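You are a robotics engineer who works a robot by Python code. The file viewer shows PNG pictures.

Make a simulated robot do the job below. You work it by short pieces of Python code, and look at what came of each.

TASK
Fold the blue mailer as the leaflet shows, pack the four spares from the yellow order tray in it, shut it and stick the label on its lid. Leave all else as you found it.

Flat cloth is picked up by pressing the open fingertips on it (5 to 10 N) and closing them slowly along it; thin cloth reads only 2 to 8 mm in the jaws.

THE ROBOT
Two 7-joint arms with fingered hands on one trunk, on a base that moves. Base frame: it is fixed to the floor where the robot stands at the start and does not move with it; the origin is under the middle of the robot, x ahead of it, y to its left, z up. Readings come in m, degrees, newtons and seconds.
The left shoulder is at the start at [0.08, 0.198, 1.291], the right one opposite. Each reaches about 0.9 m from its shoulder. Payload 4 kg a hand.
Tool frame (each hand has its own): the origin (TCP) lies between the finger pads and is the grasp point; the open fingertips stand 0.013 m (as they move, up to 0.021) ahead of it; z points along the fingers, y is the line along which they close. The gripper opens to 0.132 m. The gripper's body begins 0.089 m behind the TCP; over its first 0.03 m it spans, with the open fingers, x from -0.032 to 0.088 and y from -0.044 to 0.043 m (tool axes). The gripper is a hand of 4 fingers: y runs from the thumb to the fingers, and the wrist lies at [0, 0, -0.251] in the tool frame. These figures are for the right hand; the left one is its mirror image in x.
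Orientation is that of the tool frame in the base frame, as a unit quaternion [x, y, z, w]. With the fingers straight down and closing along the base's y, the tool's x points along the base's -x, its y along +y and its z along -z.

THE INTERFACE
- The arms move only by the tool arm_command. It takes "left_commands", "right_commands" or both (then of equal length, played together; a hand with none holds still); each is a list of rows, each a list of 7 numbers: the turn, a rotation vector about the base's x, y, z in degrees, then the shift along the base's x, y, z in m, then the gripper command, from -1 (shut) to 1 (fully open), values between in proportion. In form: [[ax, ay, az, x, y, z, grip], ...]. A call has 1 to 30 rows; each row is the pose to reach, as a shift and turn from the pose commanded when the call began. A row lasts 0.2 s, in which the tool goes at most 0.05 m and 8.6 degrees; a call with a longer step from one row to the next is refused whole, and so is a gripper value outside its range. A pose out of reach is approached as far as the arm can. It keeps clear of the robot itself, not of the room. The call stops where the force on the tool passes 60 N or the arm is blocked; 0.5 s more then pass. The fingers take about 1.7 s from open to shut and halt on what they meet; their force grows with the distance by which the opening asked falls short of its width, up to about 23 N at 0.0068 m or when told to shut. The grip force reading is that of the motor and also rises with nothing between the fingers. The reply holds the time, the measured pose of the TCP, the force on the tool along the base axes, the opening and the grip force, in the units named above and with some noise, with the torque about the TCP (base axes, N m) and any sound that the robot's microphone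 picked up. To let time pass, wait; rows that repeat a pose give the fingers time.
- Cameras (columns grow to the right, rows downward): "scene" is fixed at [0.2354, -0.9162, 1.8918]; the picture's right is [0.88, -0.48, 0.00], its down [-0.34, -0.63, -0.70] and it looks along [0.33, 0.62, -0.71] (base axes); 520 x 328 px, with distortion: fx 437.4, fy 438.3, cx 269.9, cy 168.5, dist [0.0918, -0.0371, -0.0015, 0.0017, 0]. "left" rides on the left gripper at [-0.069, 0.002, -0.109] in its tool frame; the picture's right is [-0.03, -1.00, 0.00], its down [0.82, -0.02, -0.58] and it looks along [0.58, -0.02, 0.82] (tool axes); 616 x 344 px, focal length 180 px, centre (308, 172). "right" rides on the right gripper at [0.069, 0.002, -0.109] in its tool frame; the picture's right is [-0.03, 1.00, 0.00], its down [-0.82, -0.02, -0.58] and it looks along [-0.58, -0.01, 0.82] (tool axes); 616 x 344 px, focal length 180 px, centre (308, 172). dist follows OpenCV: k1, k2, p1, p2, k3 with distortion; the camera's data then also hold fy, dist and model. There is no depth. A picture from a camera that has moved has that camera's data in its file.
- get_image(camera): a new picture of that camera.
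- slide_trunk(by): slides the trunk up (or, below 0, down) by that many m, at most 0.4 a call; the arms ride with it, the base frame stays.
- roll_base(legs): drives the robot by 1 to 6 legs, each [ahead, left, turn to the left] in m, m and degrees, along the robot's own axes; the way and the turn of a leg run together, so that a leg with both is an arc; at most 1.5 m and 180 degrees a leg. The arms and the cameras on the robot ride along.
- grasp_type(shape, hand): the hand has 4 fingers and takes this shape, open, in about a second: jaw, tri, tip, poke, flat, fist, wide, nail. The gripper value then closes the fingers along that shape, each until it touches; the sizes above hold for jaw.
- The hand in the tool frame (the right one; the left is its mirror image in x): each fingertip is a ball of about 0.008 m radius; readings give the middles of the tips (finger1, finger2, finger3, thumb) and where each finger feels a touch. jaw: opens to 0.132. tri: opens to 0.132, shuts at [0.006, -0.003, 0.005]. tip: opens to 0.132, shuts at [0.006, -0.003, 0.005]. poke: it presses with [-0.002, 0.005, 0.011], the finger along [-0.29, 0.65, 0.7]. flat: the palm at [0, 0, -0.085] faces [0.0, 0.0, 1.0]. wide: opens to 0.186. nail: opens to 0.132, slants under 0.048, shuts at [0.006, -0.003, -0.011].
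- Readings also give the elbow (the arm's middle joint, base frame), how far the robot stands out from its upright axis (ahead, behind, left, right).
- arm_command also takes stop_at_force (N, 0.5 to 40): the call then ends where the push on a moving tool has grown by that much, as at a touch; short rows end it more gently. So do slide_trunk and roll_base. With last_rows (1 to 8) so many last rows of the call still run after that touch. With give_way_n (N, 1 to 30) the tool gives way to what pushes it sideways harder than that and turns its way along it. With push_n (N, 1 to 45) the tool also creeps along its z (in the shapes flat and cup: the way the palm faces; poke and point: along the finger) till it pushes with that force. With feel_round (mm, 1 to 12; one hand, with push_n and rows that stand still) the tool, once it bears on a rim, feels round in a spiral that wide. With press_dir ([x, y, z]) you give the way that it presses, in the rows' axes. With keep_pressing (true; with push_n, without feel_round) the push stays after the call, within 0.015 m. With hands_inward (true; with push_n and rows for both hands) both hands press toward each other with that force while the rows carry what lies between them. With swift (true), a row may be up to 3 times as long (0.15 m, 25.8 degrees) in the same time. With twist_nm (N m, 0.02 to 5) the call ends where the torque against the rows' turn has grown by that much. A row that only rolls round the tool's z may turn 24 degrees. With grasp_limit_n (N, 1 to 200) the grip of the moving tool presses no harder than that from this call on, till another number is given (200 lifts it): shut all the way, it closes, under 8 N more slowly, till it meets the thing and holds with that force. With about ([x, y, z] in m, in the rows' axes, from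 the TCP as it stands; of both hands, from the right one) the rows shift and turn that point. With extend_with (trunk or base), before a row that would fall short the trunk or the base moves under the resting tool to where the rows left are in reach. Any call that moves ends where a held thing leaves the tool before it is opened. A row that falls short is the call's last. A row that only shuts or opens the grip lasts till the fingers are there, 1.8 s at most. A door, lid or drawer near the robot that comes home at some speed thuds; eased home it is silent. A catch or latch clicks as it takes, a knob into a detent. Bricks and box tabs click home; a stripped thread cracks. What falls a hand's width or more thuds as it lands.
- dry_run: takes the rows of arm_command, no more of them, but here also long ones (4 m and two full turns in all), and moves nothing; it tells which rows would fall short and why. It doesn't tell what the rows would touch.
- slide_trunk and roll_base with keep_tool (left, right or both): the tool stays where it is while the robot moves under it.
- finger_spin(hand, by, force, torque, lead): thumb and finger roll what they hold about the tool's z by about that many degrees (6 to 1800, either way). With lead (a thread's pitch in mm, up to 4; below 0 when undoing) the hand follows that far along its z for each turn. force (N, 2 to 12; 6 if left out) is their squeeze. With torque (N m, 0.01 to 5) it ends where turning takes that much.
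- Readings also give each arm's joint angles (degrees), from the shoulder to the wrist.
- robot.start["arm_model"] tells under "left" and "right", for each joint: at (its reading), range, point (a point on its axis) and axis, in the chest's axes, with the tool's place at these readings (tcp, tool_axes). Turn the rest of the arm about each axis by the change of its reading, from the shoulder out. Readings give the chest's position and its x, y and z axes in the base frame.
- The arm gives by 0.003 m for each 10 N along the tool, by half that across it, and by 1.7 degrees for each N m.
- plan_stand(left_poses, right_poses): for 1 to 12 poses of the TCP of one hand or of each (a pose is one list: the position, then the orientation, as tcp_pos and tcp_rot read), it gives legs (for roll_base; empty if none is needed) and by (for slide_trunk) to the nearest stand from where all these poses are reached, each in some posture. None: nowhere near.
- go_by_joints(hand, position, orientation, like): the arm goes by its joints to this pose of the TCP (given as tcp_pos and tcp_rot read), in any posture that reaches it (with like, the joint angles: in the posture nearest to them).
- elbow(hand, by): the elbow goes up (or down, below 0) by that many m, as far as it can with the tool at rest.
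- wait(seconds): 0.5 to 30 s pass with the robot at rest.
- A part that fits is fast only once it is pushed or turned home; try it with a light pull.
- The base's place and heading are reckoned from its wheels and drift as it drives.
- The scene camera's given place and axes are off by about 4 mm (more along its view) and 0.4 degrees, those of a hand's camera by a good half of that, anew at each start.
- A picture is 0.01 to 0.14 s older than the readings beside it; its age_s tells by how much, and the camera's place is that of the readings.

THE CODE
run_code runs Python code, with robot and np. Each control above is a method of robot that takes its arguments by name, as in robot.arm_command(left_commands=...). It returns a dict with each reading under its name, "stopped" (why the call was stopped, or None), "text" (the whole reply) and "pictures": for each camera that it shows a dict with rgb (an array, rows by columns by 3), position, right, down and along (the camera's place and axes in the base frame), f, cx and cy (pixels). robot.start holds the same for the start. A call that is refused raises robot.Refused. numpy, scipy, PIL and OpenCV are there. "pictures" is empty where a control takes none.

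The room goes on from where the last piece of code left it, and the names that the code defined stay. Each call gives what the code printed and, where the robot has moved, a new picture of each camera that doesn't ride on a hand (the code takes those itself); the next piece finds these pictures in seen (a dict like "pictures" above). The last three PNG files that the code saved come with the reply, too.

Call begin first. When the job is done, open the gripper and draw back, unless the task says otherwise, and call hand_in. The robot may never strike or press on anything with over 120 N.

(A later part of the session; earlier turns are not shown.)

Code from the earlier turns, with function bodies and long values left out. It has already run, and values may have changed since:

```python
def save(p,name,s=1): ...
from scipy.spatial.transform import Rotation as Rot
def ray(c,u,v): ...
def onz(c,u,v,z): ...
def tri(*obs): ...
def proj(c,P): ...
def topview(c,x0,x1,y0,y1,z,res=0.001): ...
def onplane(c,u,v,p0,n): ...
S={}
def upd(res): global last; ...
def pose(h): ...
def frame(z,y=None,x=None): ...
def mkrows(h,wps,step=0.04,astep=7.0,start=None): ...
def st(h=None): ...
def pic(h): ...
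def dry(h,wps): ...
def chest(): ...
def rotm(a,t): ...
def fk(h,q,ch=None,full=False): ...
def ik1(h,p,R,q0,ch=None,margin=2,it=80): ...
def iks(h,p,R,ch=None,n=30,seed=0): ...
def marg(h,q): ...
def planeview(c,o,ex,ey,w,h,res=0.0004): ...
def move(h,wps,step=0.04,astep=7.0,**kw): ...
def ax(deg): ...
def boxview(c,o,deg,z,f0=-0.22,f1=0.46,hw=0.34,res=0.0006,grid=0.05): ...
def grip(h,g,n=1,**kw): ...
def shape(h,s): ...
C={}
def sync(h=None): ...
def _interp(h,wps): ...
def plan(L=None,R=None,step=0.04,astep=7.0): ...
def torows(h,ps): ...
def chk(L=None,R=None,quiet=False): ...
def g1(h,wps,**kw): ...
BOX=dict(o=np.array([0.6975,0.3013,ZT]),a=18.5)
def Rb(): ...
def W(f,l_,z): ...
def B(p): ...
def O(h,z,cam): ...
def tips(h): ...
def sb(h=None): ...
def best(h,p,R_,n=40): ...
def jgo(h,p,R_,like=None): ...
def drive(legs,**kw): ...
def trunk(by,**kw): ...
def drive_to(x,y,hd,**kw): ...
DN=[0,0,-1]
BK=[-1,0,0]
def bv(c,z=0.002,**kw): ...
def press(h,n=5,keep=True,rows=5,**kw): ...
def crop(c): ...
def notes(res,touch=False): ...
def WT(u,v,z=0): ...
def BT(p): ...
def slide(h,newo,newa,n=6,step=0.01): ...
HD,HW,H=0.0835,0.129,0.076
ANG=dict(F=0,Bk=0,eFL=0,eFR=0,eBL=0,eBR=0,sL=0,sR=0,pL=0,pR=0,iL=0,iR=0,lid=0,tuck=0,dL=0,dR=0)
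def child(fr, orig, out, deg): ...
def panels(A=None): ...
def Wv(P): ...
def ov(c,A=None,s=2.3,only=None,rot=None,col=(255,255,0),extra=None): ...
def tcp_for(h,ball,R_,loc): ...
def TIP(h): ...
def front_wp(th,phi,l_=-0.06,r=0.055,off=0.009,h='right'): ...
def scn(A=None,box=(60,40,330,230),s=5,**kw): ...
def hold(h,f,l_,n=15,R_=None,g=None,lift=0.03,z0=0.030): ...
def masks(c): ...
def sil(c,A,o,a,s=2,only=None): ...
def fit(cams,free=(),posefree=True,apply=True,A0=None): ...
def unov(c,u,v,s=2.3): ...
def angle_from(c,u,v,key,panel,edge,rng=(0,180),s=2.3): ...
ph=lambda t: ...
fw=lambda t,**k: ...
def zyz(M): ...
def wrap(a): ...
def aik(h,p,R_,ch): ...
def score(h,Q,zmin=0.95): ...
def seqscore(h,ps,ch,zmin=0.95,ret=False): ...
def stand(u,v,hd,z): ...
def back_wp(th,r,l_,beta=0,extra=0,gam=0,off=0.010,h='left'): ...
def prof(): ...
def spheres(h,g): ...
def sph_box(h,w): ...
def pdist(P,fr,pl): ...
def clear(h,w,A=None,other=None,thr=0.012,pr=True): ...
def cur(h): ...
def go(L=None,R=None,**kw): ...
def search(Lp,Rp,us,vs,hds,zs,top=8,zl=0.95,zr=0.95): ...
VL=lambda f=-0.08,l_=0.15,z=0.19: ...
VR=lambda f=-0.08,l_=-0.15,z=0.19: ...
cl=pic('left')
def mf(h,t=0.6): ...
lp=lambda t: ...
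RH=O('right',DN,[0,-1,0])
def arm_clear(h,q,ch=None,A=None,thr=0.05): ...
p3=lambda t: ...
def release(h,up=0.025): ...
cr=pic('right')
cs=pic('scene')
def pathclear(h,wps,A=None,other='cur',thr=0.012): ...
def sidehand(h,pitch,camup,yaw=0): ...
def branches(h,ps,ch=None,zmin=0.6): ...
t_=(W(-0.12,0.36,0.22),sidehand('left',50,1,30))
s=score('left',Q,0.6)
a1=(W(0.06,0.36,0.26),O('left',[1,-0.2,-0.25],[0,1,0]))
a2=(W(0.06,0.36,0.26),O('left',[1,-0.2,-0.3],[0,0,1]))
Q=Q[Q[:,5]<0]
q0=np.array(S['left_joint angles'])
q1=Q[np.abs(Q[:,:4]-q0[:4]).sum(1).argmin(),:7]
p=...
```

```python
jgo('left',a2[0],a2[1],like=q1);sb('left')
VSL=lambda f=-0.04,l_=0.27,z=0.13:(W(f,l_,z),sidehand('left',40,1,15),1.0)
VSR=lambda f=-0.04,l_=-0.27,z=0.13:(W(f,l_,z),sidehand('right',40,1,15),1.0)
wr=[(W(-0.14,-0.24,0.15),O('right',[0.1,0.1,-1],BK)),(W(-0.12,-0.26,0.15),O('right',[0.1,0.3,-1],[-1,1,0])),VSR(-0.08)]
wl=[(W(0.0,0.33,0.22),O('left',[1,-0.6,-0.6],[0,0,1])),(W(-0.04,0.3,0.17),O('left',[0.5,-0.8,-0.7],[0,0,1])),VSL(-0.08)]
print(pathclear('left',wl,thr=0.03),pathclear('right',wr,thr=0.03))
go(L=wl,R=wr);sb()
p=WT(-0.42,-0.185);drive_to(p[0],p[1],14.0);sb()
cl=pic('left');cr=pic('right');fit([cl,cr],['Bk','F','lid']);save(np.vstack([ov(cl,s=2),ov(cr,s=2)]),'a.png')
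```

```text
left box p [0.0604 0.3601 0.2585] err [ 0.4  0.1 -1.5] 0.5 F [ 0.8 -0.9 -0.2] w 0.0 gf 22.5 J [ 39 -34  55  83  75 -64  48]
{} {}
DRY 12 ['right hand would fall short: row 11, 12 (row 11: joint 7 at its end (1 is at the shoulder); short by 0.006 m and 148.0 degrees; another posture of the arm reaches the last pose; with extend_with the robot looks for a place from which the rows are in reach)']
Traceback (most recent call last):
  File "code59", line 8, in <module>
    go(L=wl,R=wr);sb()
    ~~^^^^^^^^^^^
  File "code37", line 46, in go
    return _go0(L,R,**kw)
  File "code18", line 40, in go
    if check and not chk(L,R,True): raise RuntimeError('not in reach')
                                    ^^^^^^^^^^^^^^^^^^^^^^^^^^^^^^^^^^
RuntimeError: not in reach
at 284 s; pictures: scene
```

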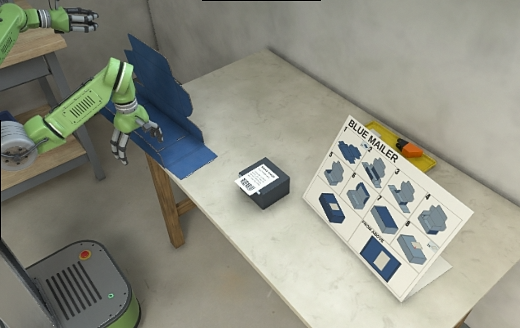

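```python
def torows(h,ps):
    p0,R0_=C[h];out=[];prev=np.zeros(3)
    for p,R_,g in ps:
        v=np.degrees((R_*R0_.inv()).as_rotvec());n=np.linalg.norm(v)
        if n>1e-6:
            v2=v*(1-360/n)
            if np.linalg.norm(v2-prev)<np.linalg.norm(v-prev): v=v2
        prev=v;out.append([float(x) for x in list(v)+list(p-p0)+[np.clip(g,-1,1)]])
    return out
go(R=wr[:1]);go(L=wl,R=wr[1:]);sb()
p=WT(-0.42,-0.185);drive_to(p[0],p[1],14.0);sb()
cl=pic('left');cr=pic('right');fit([cl,cr],['Bk','F','lid']);save(np.vstack([ov(cl,s=2),ov(cr,s=2)]),'a.png')
```

```text
left box p [-0.0816  0.2716  0.1318] err [-1.6  1.6  1.8] 0.3 F [-0.6 -0.7  0.7] w 0.0571 gf 0.1 J [  42  -25   63   57  105 -143   45]
right box p [-0.0808 -0.2721  0.1282] err [-0.8 -2.1 -1.8] 0.1 F [0.  0.8 1.3] w 0.1308 gf 0.1 J [  38   -8   76   14   93 -132   24]
base [-0.0375, 0.2536, 13.8]
left box p [-0.0582  0.2687  0.1323] err [0. 0. 0.] 0.0 F [-0.2  0.5  0.2] w 0.1317 gf 0.1 J [  42  -25   63   57  105 -142   45]
right box p [-0.0275 -0.274   0.1297] err [0. 0. 0.] 0.0 F [-0.1  1.  -0.2] w 0.1308 gf 0.0 J [  38   -8   76   14   93 -132   24]
fit 3172 -> 758 shift [0.004  0.0055] da 0.5 {'Bk': np.float64(94.2), 'F': np.float64(87.0), 'lid': np.float64(-0.8)} table uv [ 0.071 -0.156] a 16.2
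at 294 s; pictures: scene, a.png
```

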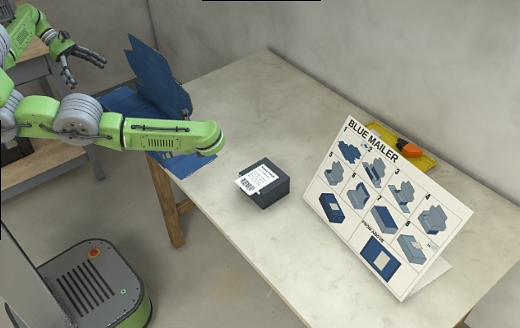

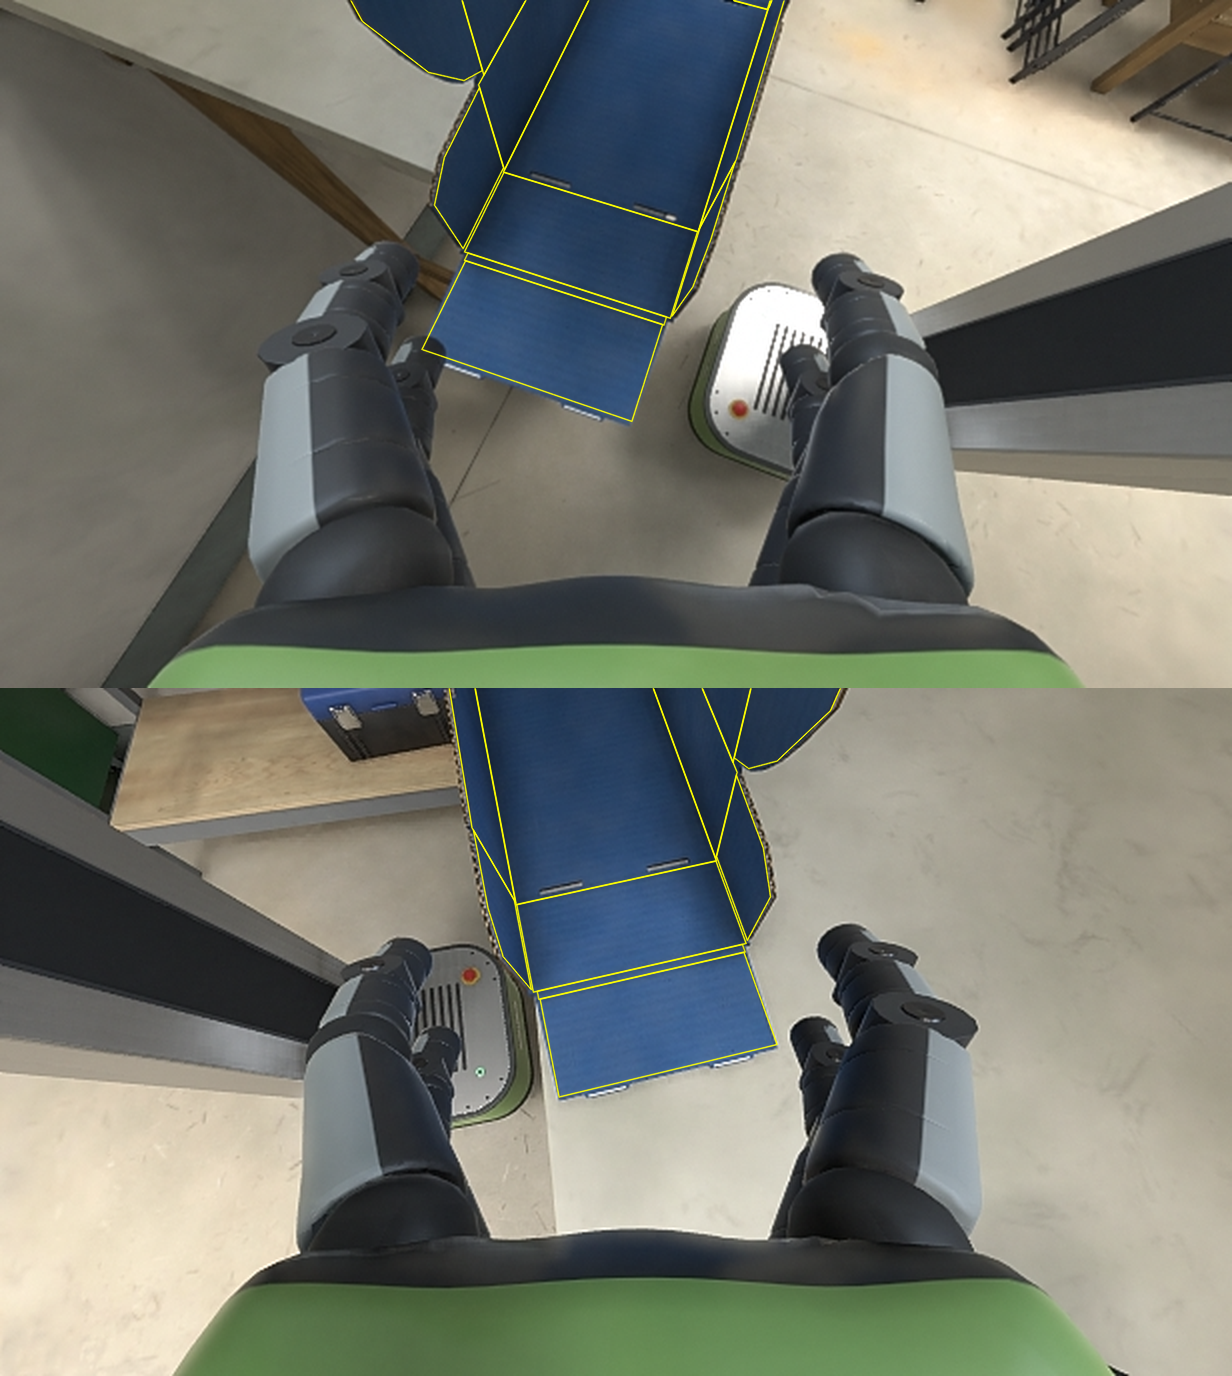

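```python
HR=(W(0.0,-0.045,0.03),O('right',DN,BK),1.0)
wr=[(W(-0.04,-0.2,0.15),O('right',[0.1,0.3,-1],[-1,1,0])),(W(-0.01,-0.06,0.13),O('right',DN,BK),1.0),(W(0,-0.045,0.10),),HR]
def lidin(th,r,l_,pitch=15,h='left',yaw=-15):
    t=np.radians(th);n=np.array([np.sin(t),0,-np.cos(t)]);d=np.array([np.cos(t),0,np.sin(t)])
    b=np.array([HD,l_,0.001])+r*d-0.010*n;p=np.radians(pitch);Y=Rot.from_euler('z',yaw,degrees=True)
    R_=O(h,Y.apply([np.cos(p),0,-np.sin(p)]),[0,0,1])
    w=(tcp_for(h,b,R_,TIP(h)),R_,-1.0)
    P,r_,k=sph_box(h,w);m=((P-[HD,0,0.001])@n+r_).max()+0.0015
    return (w[0]-Rb().apply(n*m),R_,-1.0)
wl=[(W(-0.04,0.22,0.18),O('left',[0.8,-0.6,-0.5],[0,0,1]),-1.0),lidin(108,0.14,0.08,20,yaw=-25)]
print(pathclear('right',wr,thr=0.02),pathclear('left',wl,other=HR,thr=0.02),[clear('left',lidin(t,0.14,0.08,20,yaw=-25),dict(Bk=t),HR) for t in (94,75,60)])
go(R=wr,step=0.03);go(R=[(W(0.0,-0.045,0.006),)],step=0.003,stop_at_force=3,check=False);press('right',20,rows=6)
go(L=wl,step=0.03)
go(L=[lidin(t,0.14,0.08,20,yaw=-25) for t in (95,85,75,65,58)],step=0.012);print(mf('left'));sb()
go(L=[lidin(t,0.14,0.08,20,yaw=-25) for t in (70,85,100,108)],step=0.015);upd(robot.wait(seconds=1))
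ANG['Bk']=88;ANG['lid']=0
cs=pic('scene');fit([cs],['Bk'],posefree=False,apply=False);save(scn(box=(60,0,330,190)),'a.png')
```

```text
{'tuck': ((7, 'wrist'), 0.93), 'floor': ((14, 'fing'), 1.0), 'sR': ((16, 'fing'), 1.0), 'table': ((17, 'fing'), 1.0)} {} [{'lid': (1, 'fing')}, {'lid': (1, 'fing'), 'dL': (11, 'fing')}, {'lid': (1, 'fing'), 'dL': (10, 'fing')}]
  >> stopped in row 7 (right hand): the force on the tool changed by as much as was asked; the commanded pose now lies on the row's line, as far along as the tool got
DRY 4 ["left hand would fall short: row 4 (row 4: the arm would meet the robot's body; short by 0.062 m and 5.0 degrees; another posture of the arm reaches the last pose; with extend_with the robot looks for a place from which the rows are in reach)"]
Traceback (most recent call last):
  File "code61", line 14, in <module>
    go(L=wl,step=0.03)
    ~~^^^^^^^^^^^^^^^^
  File "code37", line 46, in go
    return _go0(L,R,**kw)
  File "code18", line 40, in go
    if check and not chk(L,R,True): raise RuntimeError('not in reach')
                                    ^^^^^^^^^^^^^^^^^^^^^^^^^^^^^^^^^^
RuntimeError: not in reach
at 303 s; pictures: scene
```

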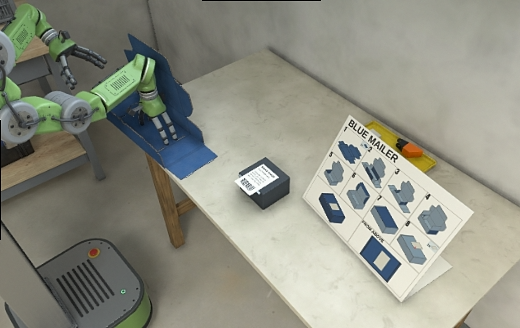

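```python
li=lambda t:lidin(t,0.145,0.075,15,yaw=-52)
wl=[(W(-0.02,0.2,0.17),O('left',[0.6,-0.8,-0.4],[0,0,1]),-1.0),li(106)]
print(pathclear('left',wl,thr=0.02),[clear('left',li(t),dict(Bk=t),cur('right')) for t in (94,75,60)])
go(L=wl,step=0.03)
go(L=[li(t) for t in (95,85,75,65,58)],step=0.012);print(mf('left'));sb()
go(L=[li(t) for t in (70,85,100,106)],step=0.015);upd(robot.wait(seconds=1))
ANG['Bk']=88;ANG['lid']=0
cs=pic('scene');fit([cs],['Bk'],posefree=False,apply=False);save(scn(box=(60,0,330,190)),'a.png')
```

```text
{} [{'lid': (1, 'fing'), 'dL': (7, 'fing')}, {'lid': (1, 'fing'), 'dL': (6, 'fing')}, {'lid': (1, 'fing'), 'dL': (7, 'fing')}]
[-0.2  0.1  0.3]
left box p [0.1469 0.0743 0.151 ] err [ 1.4 -0.8 -0.9] 0.3 F [0.6 0.1 0.2] w 0.0003 gf 23.0 J [ 10  -8  42  52  94 -70  23]
right box p [ 0.0018 -0.0437  0.0134] err [ 0.4 -0.   0.3] 0.1 F [-5.4 -1.1 20.1] w 0.132 gf 0.1 J [ -21   -4   50   42   34 -108  -37]
fit 2380 -> 111 shift [0. 0.] da 0.0 {'Bk': np.float64(65.5)} table uv [ 0.071 -0.156] a 16.2
at 314 s; pictures: scene, a.png
```

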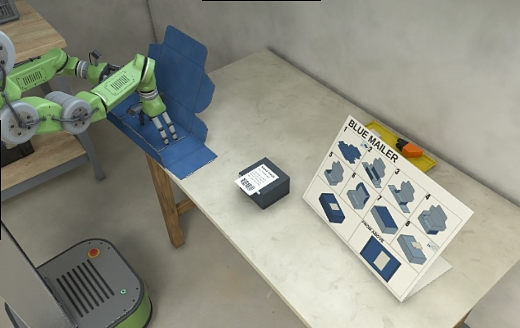

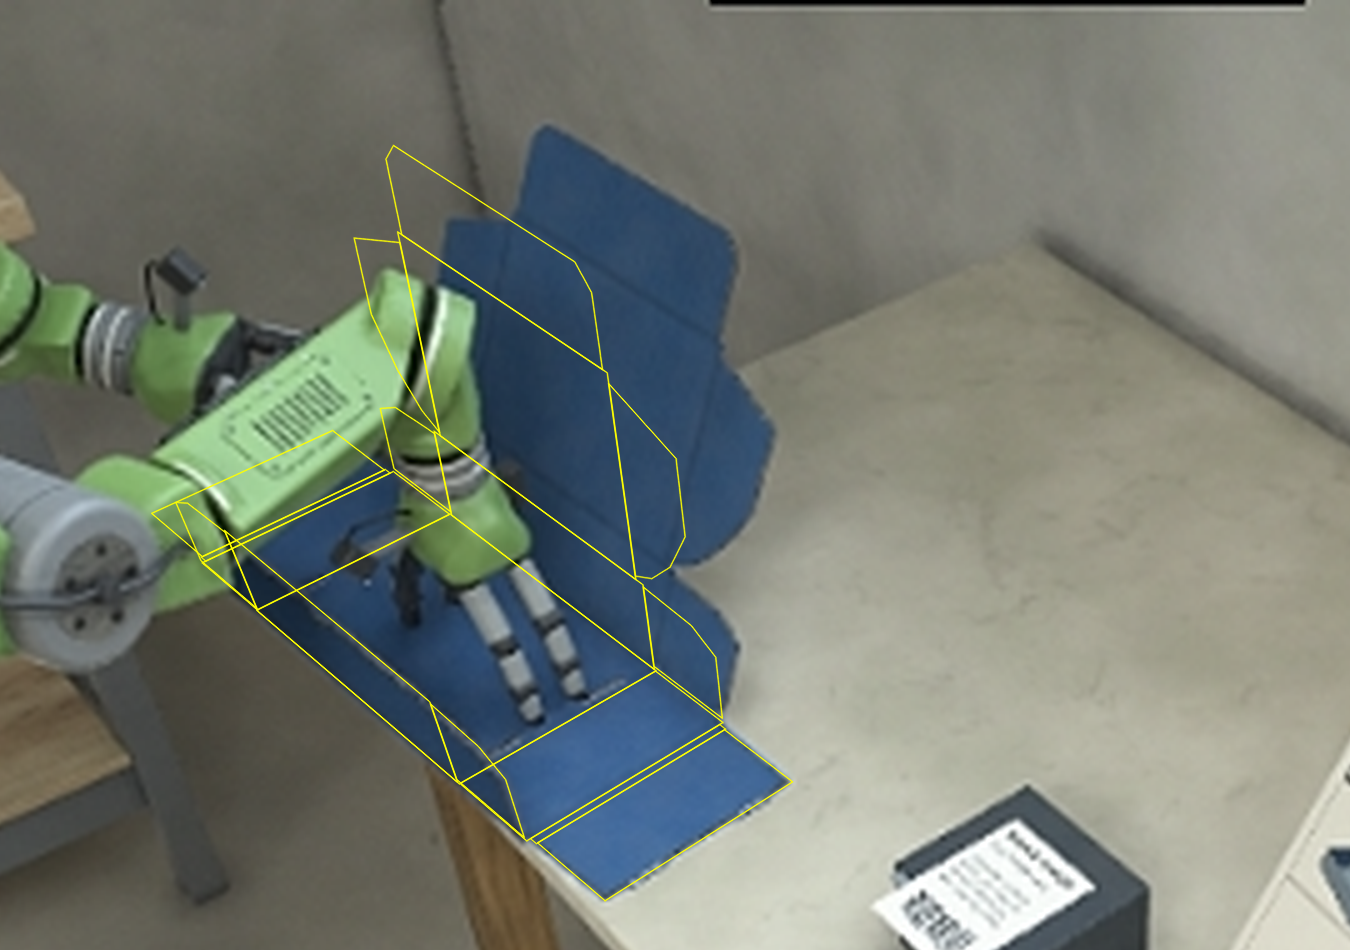

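```python
ANG['Bk']=65.5
def lidC(th,r=0.115,l_=0.108,gam=15,roll=None,g=0.0,gap=0.0,yaw=8,h='left'):
    t=np.radians(th);n=np.array([np.sin(t),0,-np.cos(t)]);d=np.array([np.cos(t),0,np.sin(t)])
    t2=np.radians(th if roll is None else roll);n2=np.array([np.sin(t2),0,-np.cos(t2)]);d2=np.array([np.cos(t2),0,np.sin(t2)]);ga=np.radians(gam);ya=np.radians(yaw);s=1 if h=='left' else -1
    R_=O(h,(np.array([0,-s,0])*np.cos(ga)-d2*np.sin(ga))*np.cos(ya)+n2*np.sin(ya),d2)
    c=np.array([HD,l_,0.001])+r*d
    w=(Wv(c),R_,g);P,r_,k=sph_box(h,w);dn=(P-c)@n;far=(dn>0.01)&(k==0)&(np.abs(P[:,1])<abs(l_)+0.015)
    m=(dn[far]-r_[far]).min()-0.0015-gap
    return (Wv(c-n*m),R_,g)
H2=(W(0,-0.248,0.014),O('right',DN,[0,-1,0]),0.7)
PP=[lidC(t) for t in (65,85,105,127)]
branches('left',PP)
print([clear('left',w,dict(Bk=t),H2,thr=0.015) for w,t in zip(PP,(65,85,105,127))])
out=search([PP],[[H2]],[-0.33,-0.37,-0.42],[-0.185,-0.14],[8,14],[1.36,1.42],zl=0.6)
```

```text
left 1 [([18, 42, 5, 19, -151, 118, 139], 13), ([20, 10, 39, 23, -147, 117, 126], 16), ([22, -4, 47, 27, -142, 115, 106], 21), ([25, -7, 39, 32, -138, 115, 78], 26)]
   left -1 [([18, 42, 5, 19, 108, -118, 38], 17), ([20, 14, 22, 42, 113, -119, 31], 36), ([22, 0, 30, 46, 115, -117, 8], 44), ([25, -4, 26, 45, 119, -116, -21], 41)]
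[{'Bk': (13, 'fing'), 'lid': (0, 'fing'), 'dL': (-7, 'fing')}, {'Bk': (13, 'fing'), 'lid': (0, 'fing'), 'dL': (-7, 'fing')}, {'Bk': (13, 'fing'), 'lid': (0, 'fing'), 'dL': (-7, 'fing')}, {'F': (3, 'fing'), 'Bk': (13, 'fing'), 'eFL': (-3, 'fing'), 'lid': (0, 'fing'), 'dL': (-7, 'fing')}]
[32.5, 33.9, 32.5, -0.42, -0.18, 8.0, 1.36]
[31.6, 39.7, 31.6, -0.37, -0.14, 14.0, 1.36]
[31.6, 37.7, 31.6, -0.33, -0.14, 14.0, 1.36]
[31.6, 37.4, 31.6, -0.37, -0.14, 8.0, 1.36]
[31.6, 37.1, 31.6, -0.42, -0.14, 8.0, 1.36]
[31.6, 34.7, 31.6, -0.33, -0.14, 8.0, 1.36]
[31.6, 33.2, 31.6, -0.37, -0.18, 14.0, 1.36]
[31.6, 32.5, 31.6, -0.42, -0.14, 14.0, 1.36]
at 314 s; pictures: none, as the robot has not moved
```

```python
lc=lambda t,**k:lidC(t,g=-0.5,yaw=0,**k)
PP=[lc(t) for t in (65,85,105,127)]
print([clear('left',w,dict(Bk=t),H2,thr=0.015) for w,t in zip(PP,(65,85,105,127))]);branches('left',PP)
w_in=lc(65.5,gap=0.012);w_out=(w_in[0]+Rb().apply([0,0.11,0.02]),w_in[1],-0.5)
wl=[(W(0.03,0.24,0.17),),w_out,w_in]
print(pathclear('left',wl))
release('right',0.02)
wr=[(W(0.0,-0.1,0.05),O('right',DN,BK),0.7),(W(0.0,-0.20,0.05),O('right',DN,[-1,-0.3,0]),0.7),(W(0.0,-0.248,0.04),RH,0.7),(W(0.0,-0.248,0.028),RH,0.7)]
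print(pathclear('right',wr,thr=0.008))
go(R=wr,step=0.025);go(R=[(W(0.0,-0.248,0.006),)],step=0.003,stop_at_force=3,check=False);press('right',25,rows=6)
go(L=wl[:2],step=0.025);save(ov(pic('left')),'a.png');sb()
```

```text
[{'Bk': (13, 'fing'), 'lid': (0, 'fing'), 'dL': (-1, 'cam')}, {'Bk': (13, 'fing'), 'lid': (0, 'fing'), 'dL': (-1, 'cam')}, {'Bk': (13, 'fing'), 'lid': (0, 'fing'), 'dL': (-1, 'cam')}, {'Bk': (13, 'fing'), 'lid': (0, 'fing'), 'dL': (-1, 'cam')}]
   left 1 [None, ([18, 36, 15, 13, -153, 122, 113], 10), ([20, 10, 42, 17, -150, 120, 98], 14), ([23, -3, 45, 24, -145, 118, 76], 18)]
   left -1 [None, ([18, 36, 7, 25, 113, -124, 22], 22), ([20, 13, 21, 42, 116, -124, 11], 35), ([23, 0, 29, 42, 116, -120, -17], 40)]
{'dL': ((-2, 'cam'), 1.0), 'lid': ((11, 'fing'), 0.93)}
{}
  >> stopped in row 7 (right hand): the force on the tool changed by as much as was asked; the commanded pose now lies on the row's line, as far along as the tool got
DRY 5 ['left hand would fall short: row 5 (row 5: the arm is stretched; short by 0.033 m and 13.0 degrees; the last pose is in reach with the trunk moved by -0.2 m; with extend_with the robot looks for a place from which the rows are in reach)']
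Traceback (most recent call last):
  File "code64", line 12, in <module>
    go(L=wl[:2],step=0.025);save(ov(pic('left')),'a.png');sb()
    ~~^^^^^^^^^^^^^^^^^^^^^
  File "code37", line 46, in go
    return _go0(L,R,**kw)
  File "code18", line 40, in go
    if check and not chk(L,R,True): raise RuntimeError('not in reach')
                                    ^^^^^^^^^^^^^^^^^^^^^^^^^^^^^^^^^^
RuntimeError: not in reach
at 324 s; pictures: scene
```

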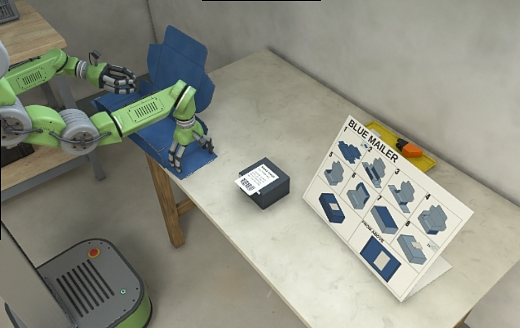

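```python
release('right',0.015)
p=WT(-0.35,-0.175);drive_to(p[0],p[1],13.8,keep_tool='both');trunk(-0.04,keep_tool='both');sb();print(S['chest position'])
cr=pic('right');fit([cr],apply=False)
lc=lambda t,**k:lidC(t,g=-0.5,yaw=0,gam=8,l_=0.11,**k)
PP=[lc(t) for t in (65,85,105,127)]
print([clear('left',w,dict(Bk=t),H2,thr=0.015) for w,t in zip(PP,(65,85,105,127))])
w_in=lc(65.5,gap=0.012);w_out=(w_in[0]+Rb().apply([0,0.085,0.01]),w_in[1],-0.5)
branches('left',[w_out]+PP)
wl=[(W(0.04,0.22,0.16),),w_out,w_in];print(pathclear('left',wl));chk(L=wl+PP)
print(arm_clear('right',S['right_joint angles'],None,dict(Bk=127,lid=8)))
```

```text
>> cut short: leg 1
base [-0.0203, 0.2565, 14.3]
  >> left hand out of reach, approached as far as the arm can: row 1
left box p [0.0092 0.0729 0.1453] err [0. 0. 0.] 0.0 F [-0.8  0.2  0.7] w 0.0003 gf 22.8 J [ 14 -40  49  78  96 -76  24]
right box p [ 0.0004 -0.2451  0.0297] err [0. 0. 0.] 0.0 F [ 0.1 -0.5  1. ] w 0.1113 gf 0.0 J [   6  -10   47   60   41 -120 -146]
[-0.018, 0.2572, 1.4094]
fit 3439 -> 920 shift [-0.0055 -0.006 ] da 0.0 {} table uv [ 0.066 -0.163] a 16.2
[{'Bk': (13, 'fing'), 'lid': (0, 'fing'), 'dL': (5, 'fing')}, {'Bk': (13, 'fing'), 'lid': (0, 'fing'), 'dL': (5, 'fing')}, {'Bk': (13, 'fing'), 'lid': (0, 'fing'), 'dL': (5, 'fing')}, {'Bk': (13, 'fing'), 'lid': (0, 'fing'), 'dL': (5, 'fing')}]
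   left 1 [None, None, ([20, 37, 7, 19, -151, 128, 108], 12), ([22, 13, 34, 16, -150, 128, 90], 13), ([24, 3, 38, 21, -149, 127, 67], 14)]
   left -1 [None, None, ([20, 37, 7, 19, 120, -128, 19], 16), ([22, 15, 20, 35, 124, -130, 9], 32), ([24, 6, 22, 40, 124, -130, -15], 34)]
{'dL': ((1, 'fing'), 0.69), 'lid': ((11, 'fing'), 0.94)}
DRY 11 ['left hand would fall short: row 5, 6, 7, 8 (row 5: the arm is stretched; short by 0.027 m and 11.0 degrees; another posture of the arm reaches the last pose; with extend_with the robot looks for a place from which the rows are in reach)']
{}
at 327 s; pictures: scene
```

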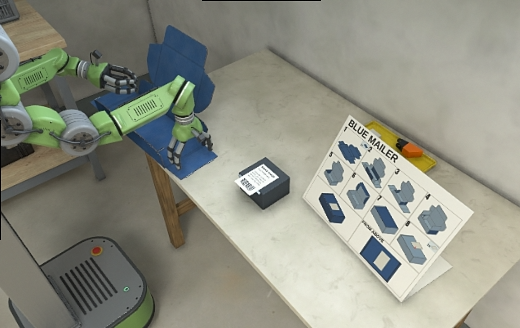

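```python
go(L=[(W(0.03,0.2,0.16),),(W(0.08,0.25,0.14),O('left',[0.25,-1,-0.2],[0,0,1]),-0.5)],step=0.03)
p=WT(-0.34,-0.165);drive_to(p[0],p[1],13.8,keep_tool='both');trunk(-0.05,keep_tool='both');sb();print(S['chest position'])
cr=pic('right');cl=pic('left');fit([cr,cl],['Bk'])
PP=[lc(t) for t in (65,85,105,127)]
w_in=lc(ANG['Bk'],gap=0.012);w_out=(w_in[0]+Rb().apply([0,0.09,0.01]),w_in[1],-0.5)
branches('left',[w_out]+PP)
wl=[w_out,w_in];print(pathclear('left',wl));chk(L=wl+PP)
print(arm_clear('right',S['right_joint angles'],None,dict(Bk=127,lid=8)));save(ov(cl),'a.png')
```

```text
base [0.0347, 0.2853, 14.1]
  >> right hand out of reach, approached as far as the arm can: row 1
left box p [0.0805 0.2504 0.1438] err [0. 0. 0.] 0.0 F [1.3 0.8 0.2] w 0.0336 gf 0.0 J [  40   -3   47   40  134 -146   47]
right box p [-0.0011 -0.244   0.0293] err [0. 0. 0.] 0.0 F [0.1 0.1 0.3] w 0.1113 gf 0.1 J [  10  -26   54   76   48 -131 -143]
[0.0412, 0.2871, 1.3761]
fit 4887 -> 2711 shift [-0.0045 -0.006 ] da -0.3 {'Bk': np.float64(63.2)} table uv [ 0.067 -0.163] a 15.8
   left 1 [([27, 53, -2, 5, -168, 141, 113], -3), ([18, 27, -1, 52, -154, 137, 138], 10), ([20, 9, 14, 61, -153, 138, 124], 11), ([22, 2, 9, 75, -152, 138, 106], 12), ([25, -3, 5, 80, -151, 138, 80], 12)]
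   left -1 [([27, 44, 1, 19, 129, -147, 54], 15), ([18, 19, 21, 34, 128, -136, 57], 28), ([20, -2, 45, 33, 127, -135, 38], 29), ([22, -16, 57, 33, 126, -134, 15], 30), ([25, -24, 57, 36, 126, -133, -11], 30)]
{'dL': ((7, 'body'), 1.0), 'lid': ((11, 'fing'), 0.89)}
DRY 8 ['every row is in reach']
{}
at 335 s; pictures: scene, a.png
```

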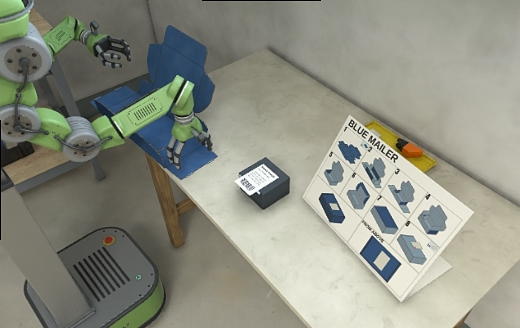

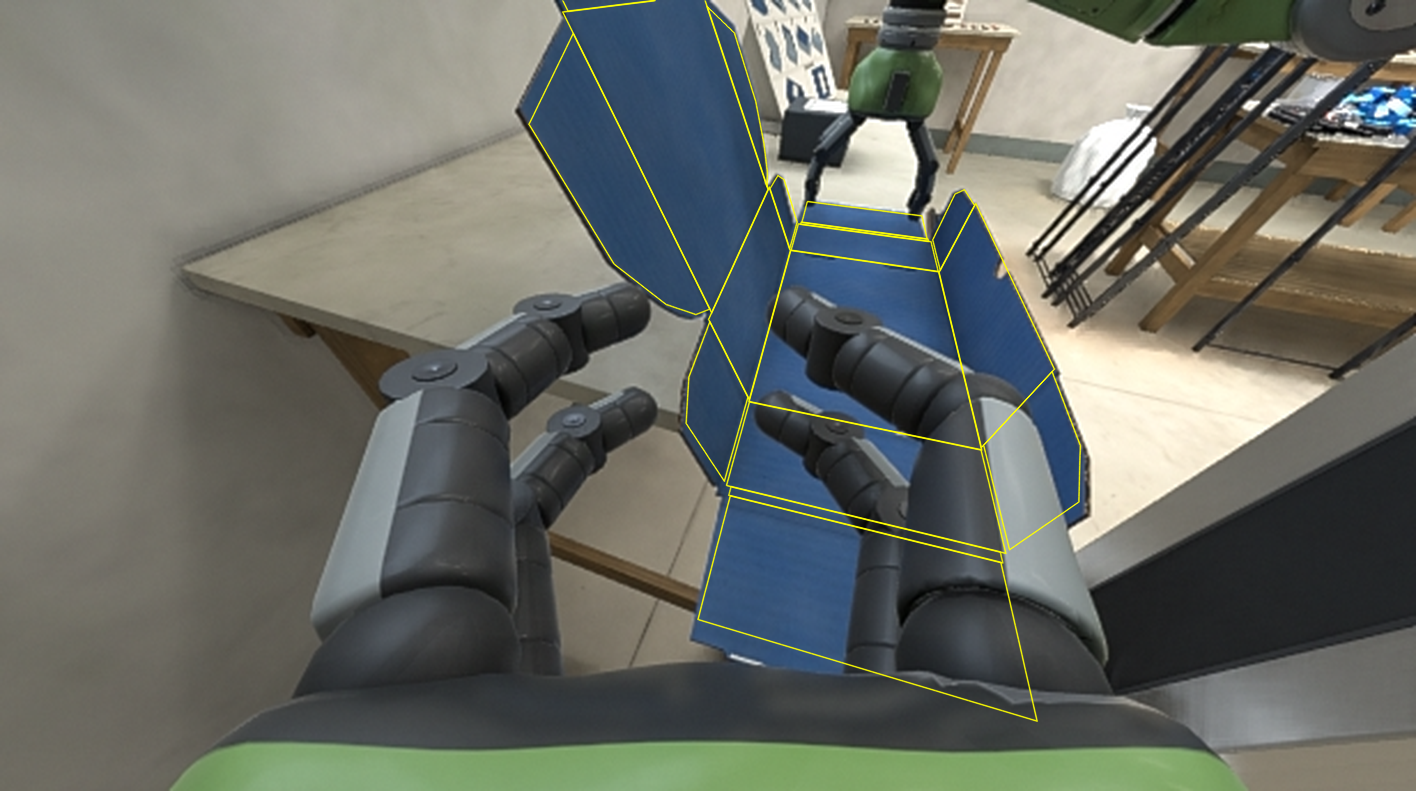

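```python
BOX['o']=W(0.001,0.004,0);HW=0.130
go(R=[(W(0.0,-0.248,0.026),RH,0.7)]);go(R=[(W(0.0,-0.248,0.006),)],step=0.003,stop_at_force=3,check=False);press('right',25,rows=6)
w_in=lc(64,gap=0.013);w_out=(w_in[0]+Rb().apply([0,0.09,0.01]),w_in[1],-0.5)
go(L=[(W(0.11,0.25,0.125),w_out[1]),w_out],step=0.02);save(ov(pic('left')),'a.png')
go(L=[w_in],step=0.01,stop_at_force=3);sb('left')
go(L=[lc(t) for t in (66,75,85,95,105,115,121,126)],step=0.01,astep=4);print(mf('left'));sb()
fit([pic('scene')],['Bk','lid'],posefree=False,apply=False,A0=dict(Bk=124,lid=5))
go(L=[lc(t) for t in (115,100,90)]+[lc(88,gap=0.013)],step=0.01,astep=4);upd(robot.wait(seconds=1))
ANG['Bk']=88
cs=pic('scene');fit([cs],['Bk'],posefree=False,apply=False);save(scn(box=(60,0,330,190)),'b.png');save(ov(pic('left')),'c.png')
```

```text
>> stopped in row 7 (right hand): the force on the tool changed by as much as was asked; the commanded pose now lies on the row's line, as far along as the tool got
left box p [0.134  0.1099 0.1035] err [-0.3 -0.1 -0.6] 0.3 F [ 0.6  0.4 -0.2] w 0.0336 gf 0.0 J [  18   27   13   30  126 -134   53]
[1.2 0.4 0.9]
left box p [0.006  0.11   0.0863] err [ 0.2  0.  -0.4] 0.3 F [1.4 1.2 0.5] w 0.0332 gf 0.1 J [  26  -11   24   67  132 -137    3]
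right box p [ 0.0047 -0.2502  0.0168] err [ 1.1 -0.7  0.6] 0.3 F [-1.4  0.1 23.3] w 0.1114 gf 0.0 J [  11  -24   51   75   46 -128 -146]
fit 282 -> 217 shift [0. 0.] da 0.0 {'Bk': np.float64(120.2), 'lid': np.float64(6.5)} table uv [ 0.068 -0.159] a 15.8
fit 632 -> 353 shift [0. 0.] da 0.0 {'Bk': np.float64(91.0)} table uv [ 0.068 -0.159] a 15.8
at 355 s; pictures: scene, a.png, b.png, c.png
```

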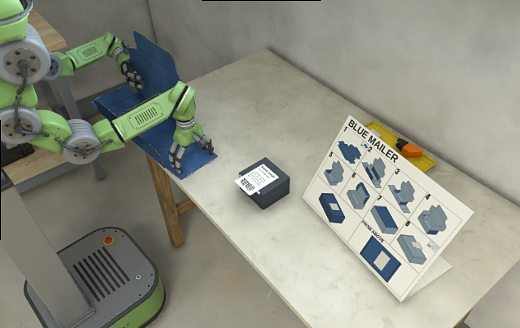

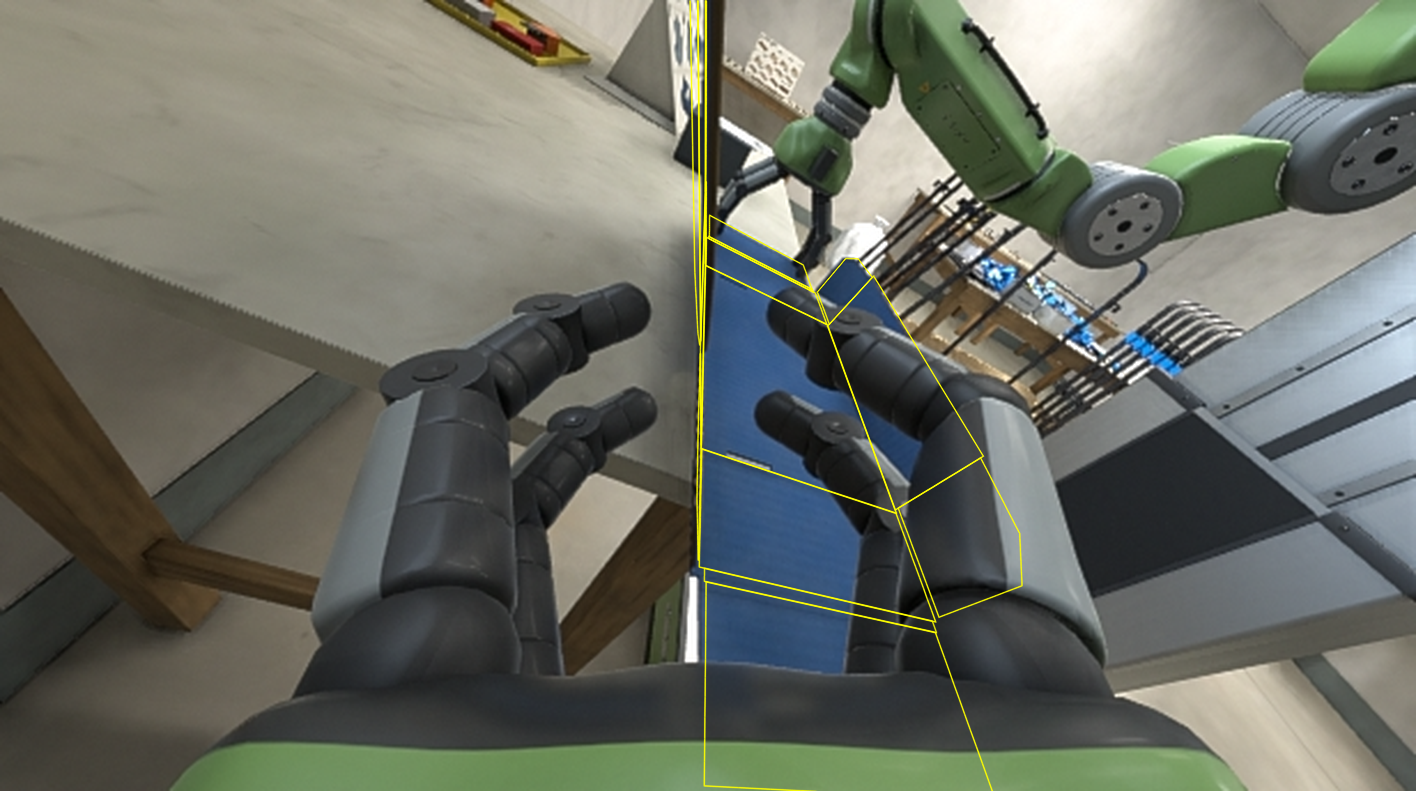

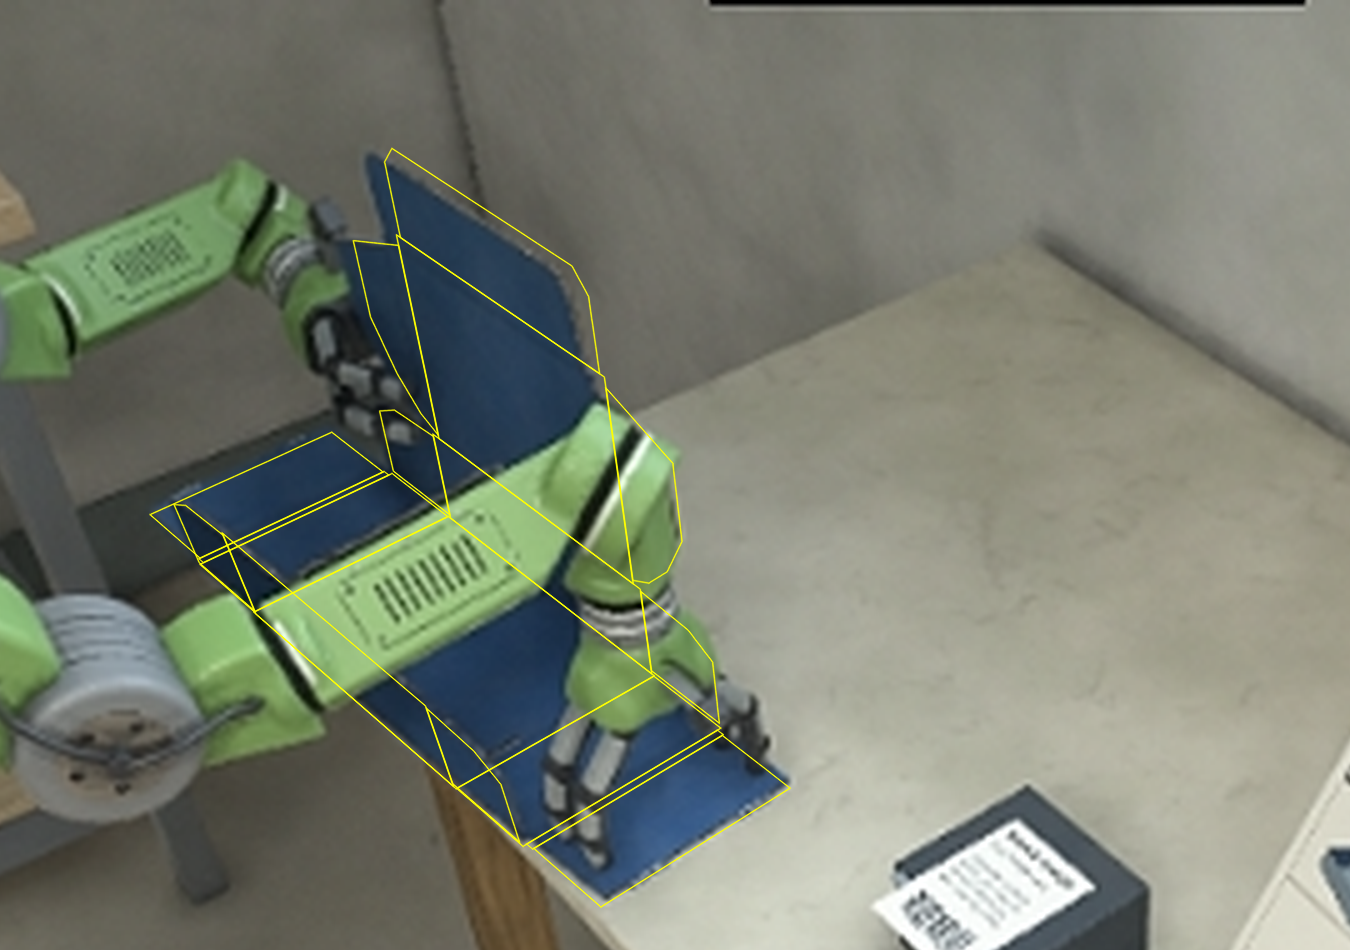

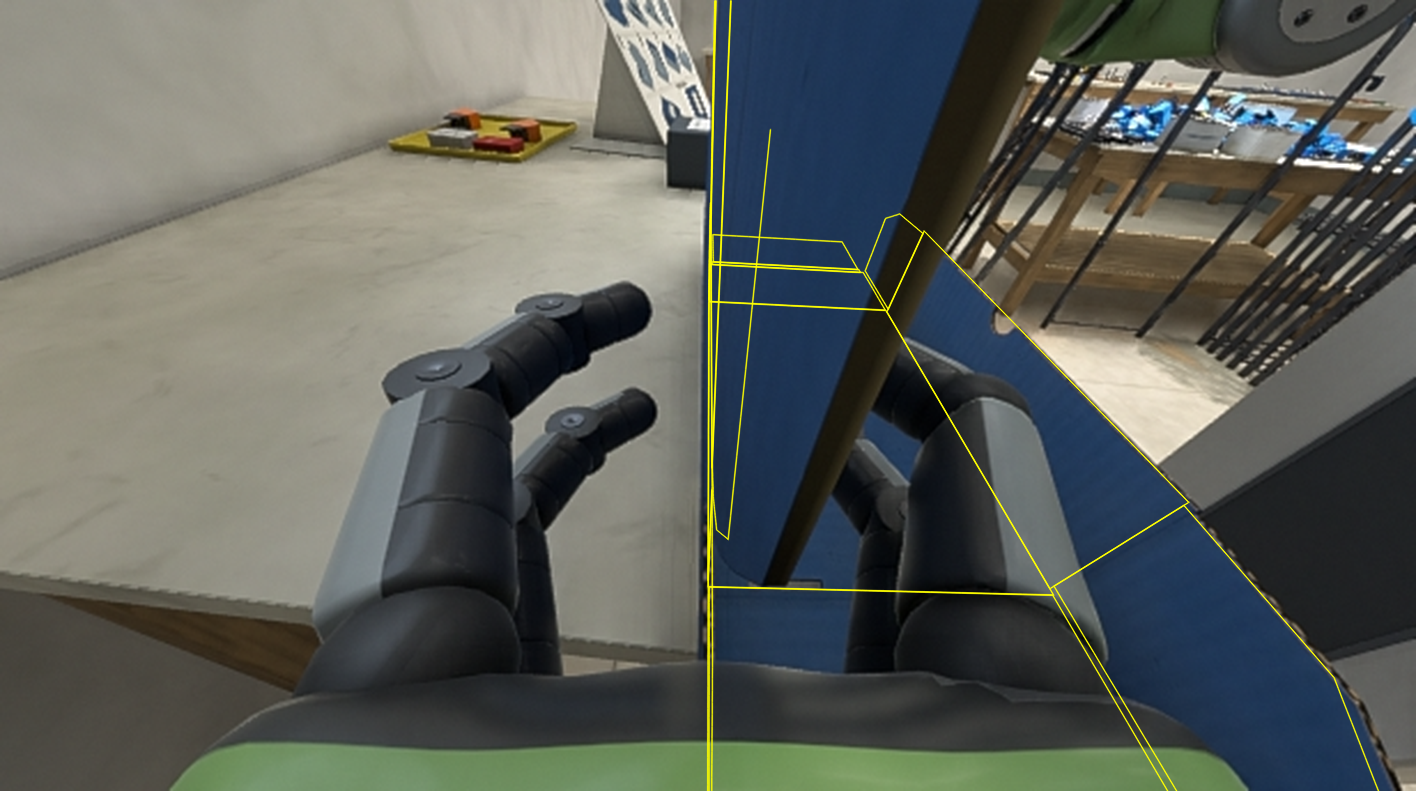

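```python
go(L=[lc(88,gap=0.028),lc(83,gap=0.029),lc(79,gap=0.029)],step=0.004);upd(robot.wait(seconds=0.5))
go(L=[lc(85,gap=0.014)],step=0.005)
w=lc(85,gap=0.014);go(L=[(w[0]+Rb().apply([0,0.10,0.01]),w[1],-0.5)],step=0.02)
ANG['Bk']=85;ANG['dL']=6;ANG['lid']=2
save(ov(pic('left')),'a.png')
go(L=[(W(0.03,0.27,0.14),sidehand('left',25,1,5),1.0)],step=0.03);grip('left',1)
cl=pic('left');fit([cl],['Bk','lid','dL','F'],apply=False);save(ov(cl),'b.png')
```

```text
fit 3559 -> 310 shift [-0.0015  0.0045] da 0.3 {'Bk': np.float64(76.0), 'lid': np.float64(3.5), 'dL': np.float64(3.8), 'F': np.float64(88.5)} table uv [ 0.066 -0.154] a 16.2
at 363 s; pictures: scene, a.png, b.png
```

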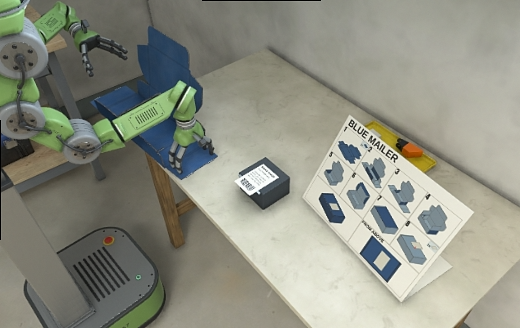

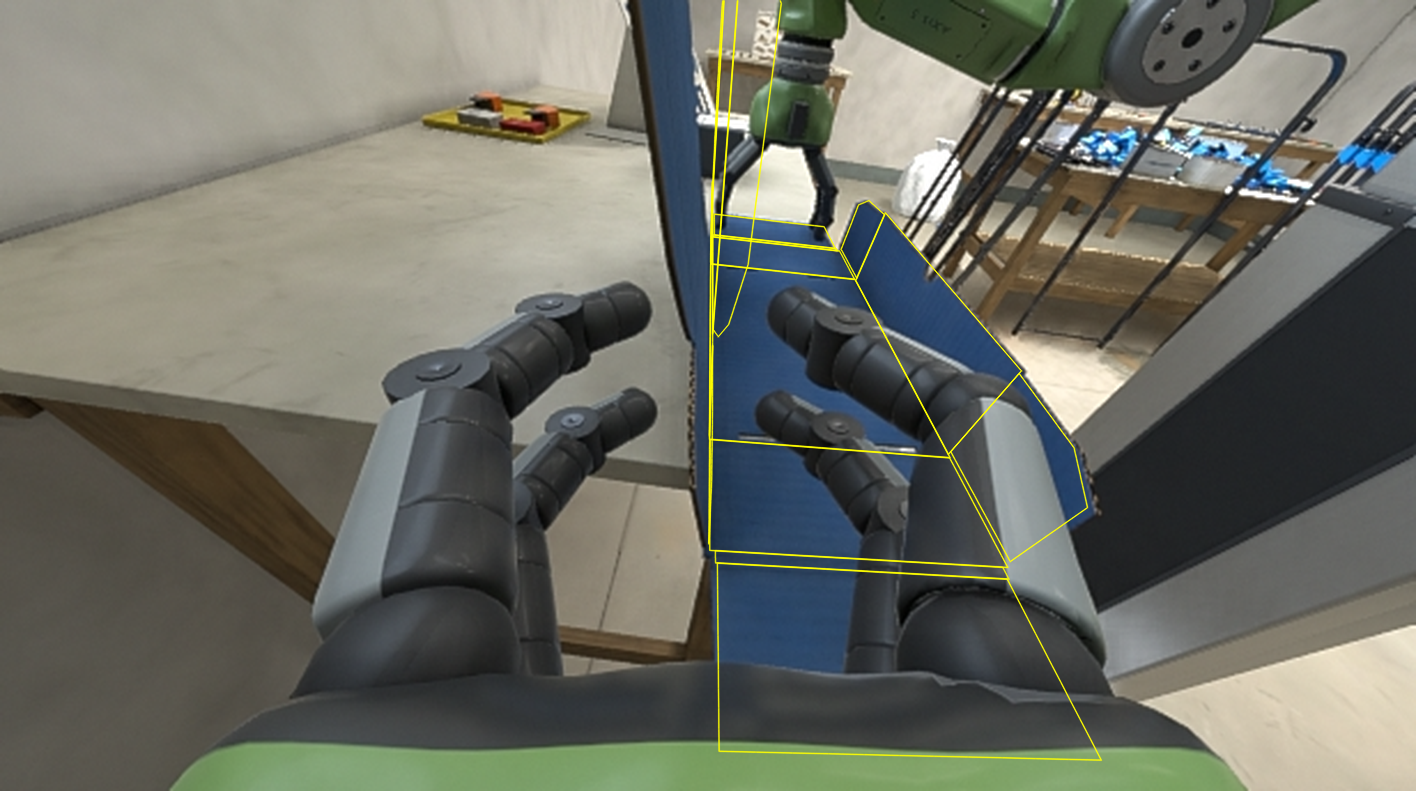

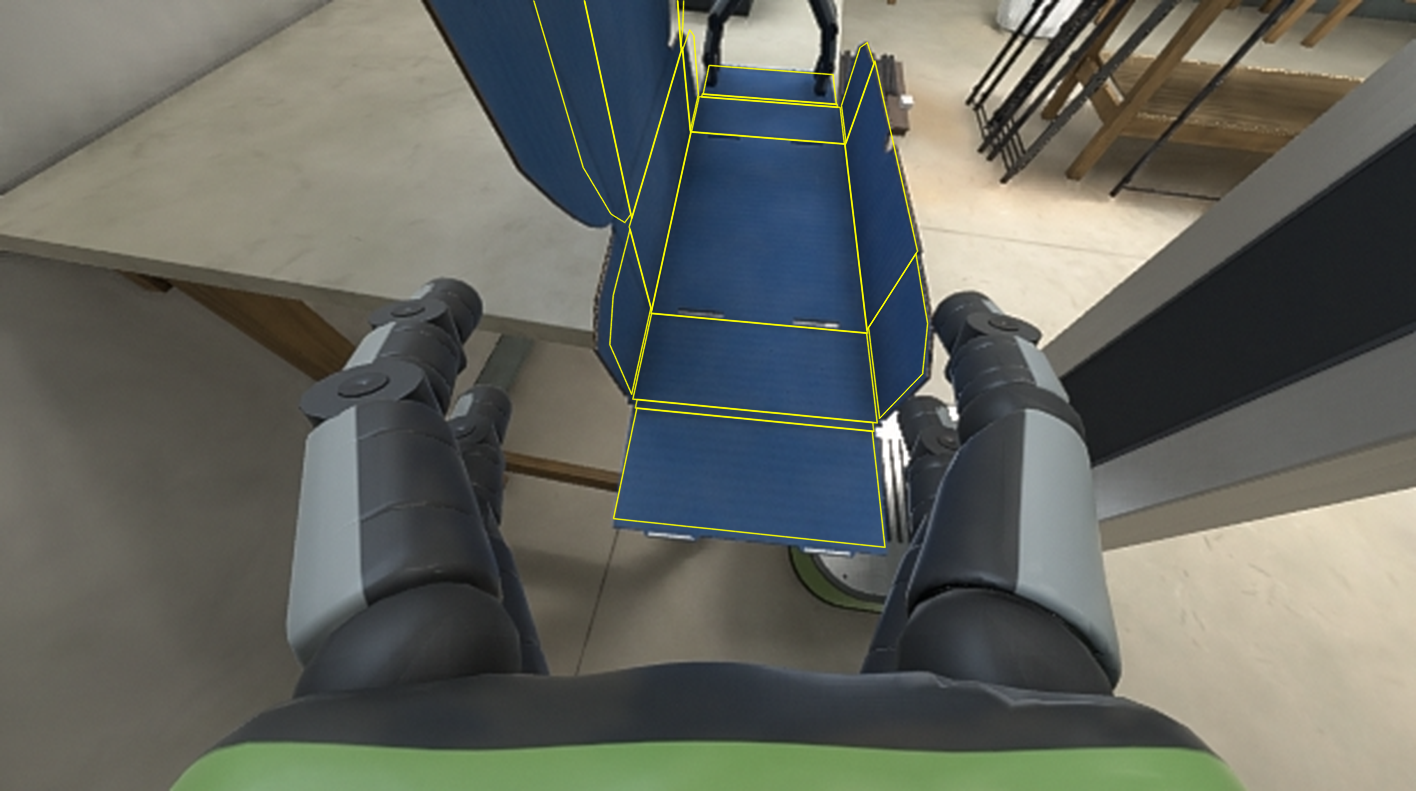

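```python
BOX['o']=W(-0.001,0.002,0);BOX['a']+=0.2
ANG.update(Bk=76.5,lid=3,dL=4,F=88)
w=lc(77,gap=0.015);wo=(w[0]+Rb().apply([0,0.10,0.01]),w[1],-0.5)
go(L=[wo],step=0.03);grip('left',-0.5);go(L=[w],step=0.012,stop_at_force=3)
go(L=[lc(79),lc(83),lc(86)],step=0.004);upd(robot.wait(seconds=0.5))
w=lc(85,gap=0.012);go(L=[w],step=0.005);go(L=[(w[0]+Rb().apply([0,0.10,0.01]),w[1],-0.5)],step=0.02)
go(L=[(W(0.03,0.27,0.14),sidehand('left',25,1,5),1.0)],step=0.03);grip('left',1)
ANG['Bk']=84
cl=pic('left');fit([cl],['Bk','lid','dL','F']);save(ov(cl),'b.png')
```

```text
fit 877 -> 221 shift [0.001  0.0035] da 0.2 {'Bk': np.float64(84.0), 'lid': np.float64(1.5), 'dL': np.float64(4.0), 'F': np.float64(88.0)} table uv [ 0.067 -0.153] a 16.2
at 379 s; pictures: scene, b.png
```

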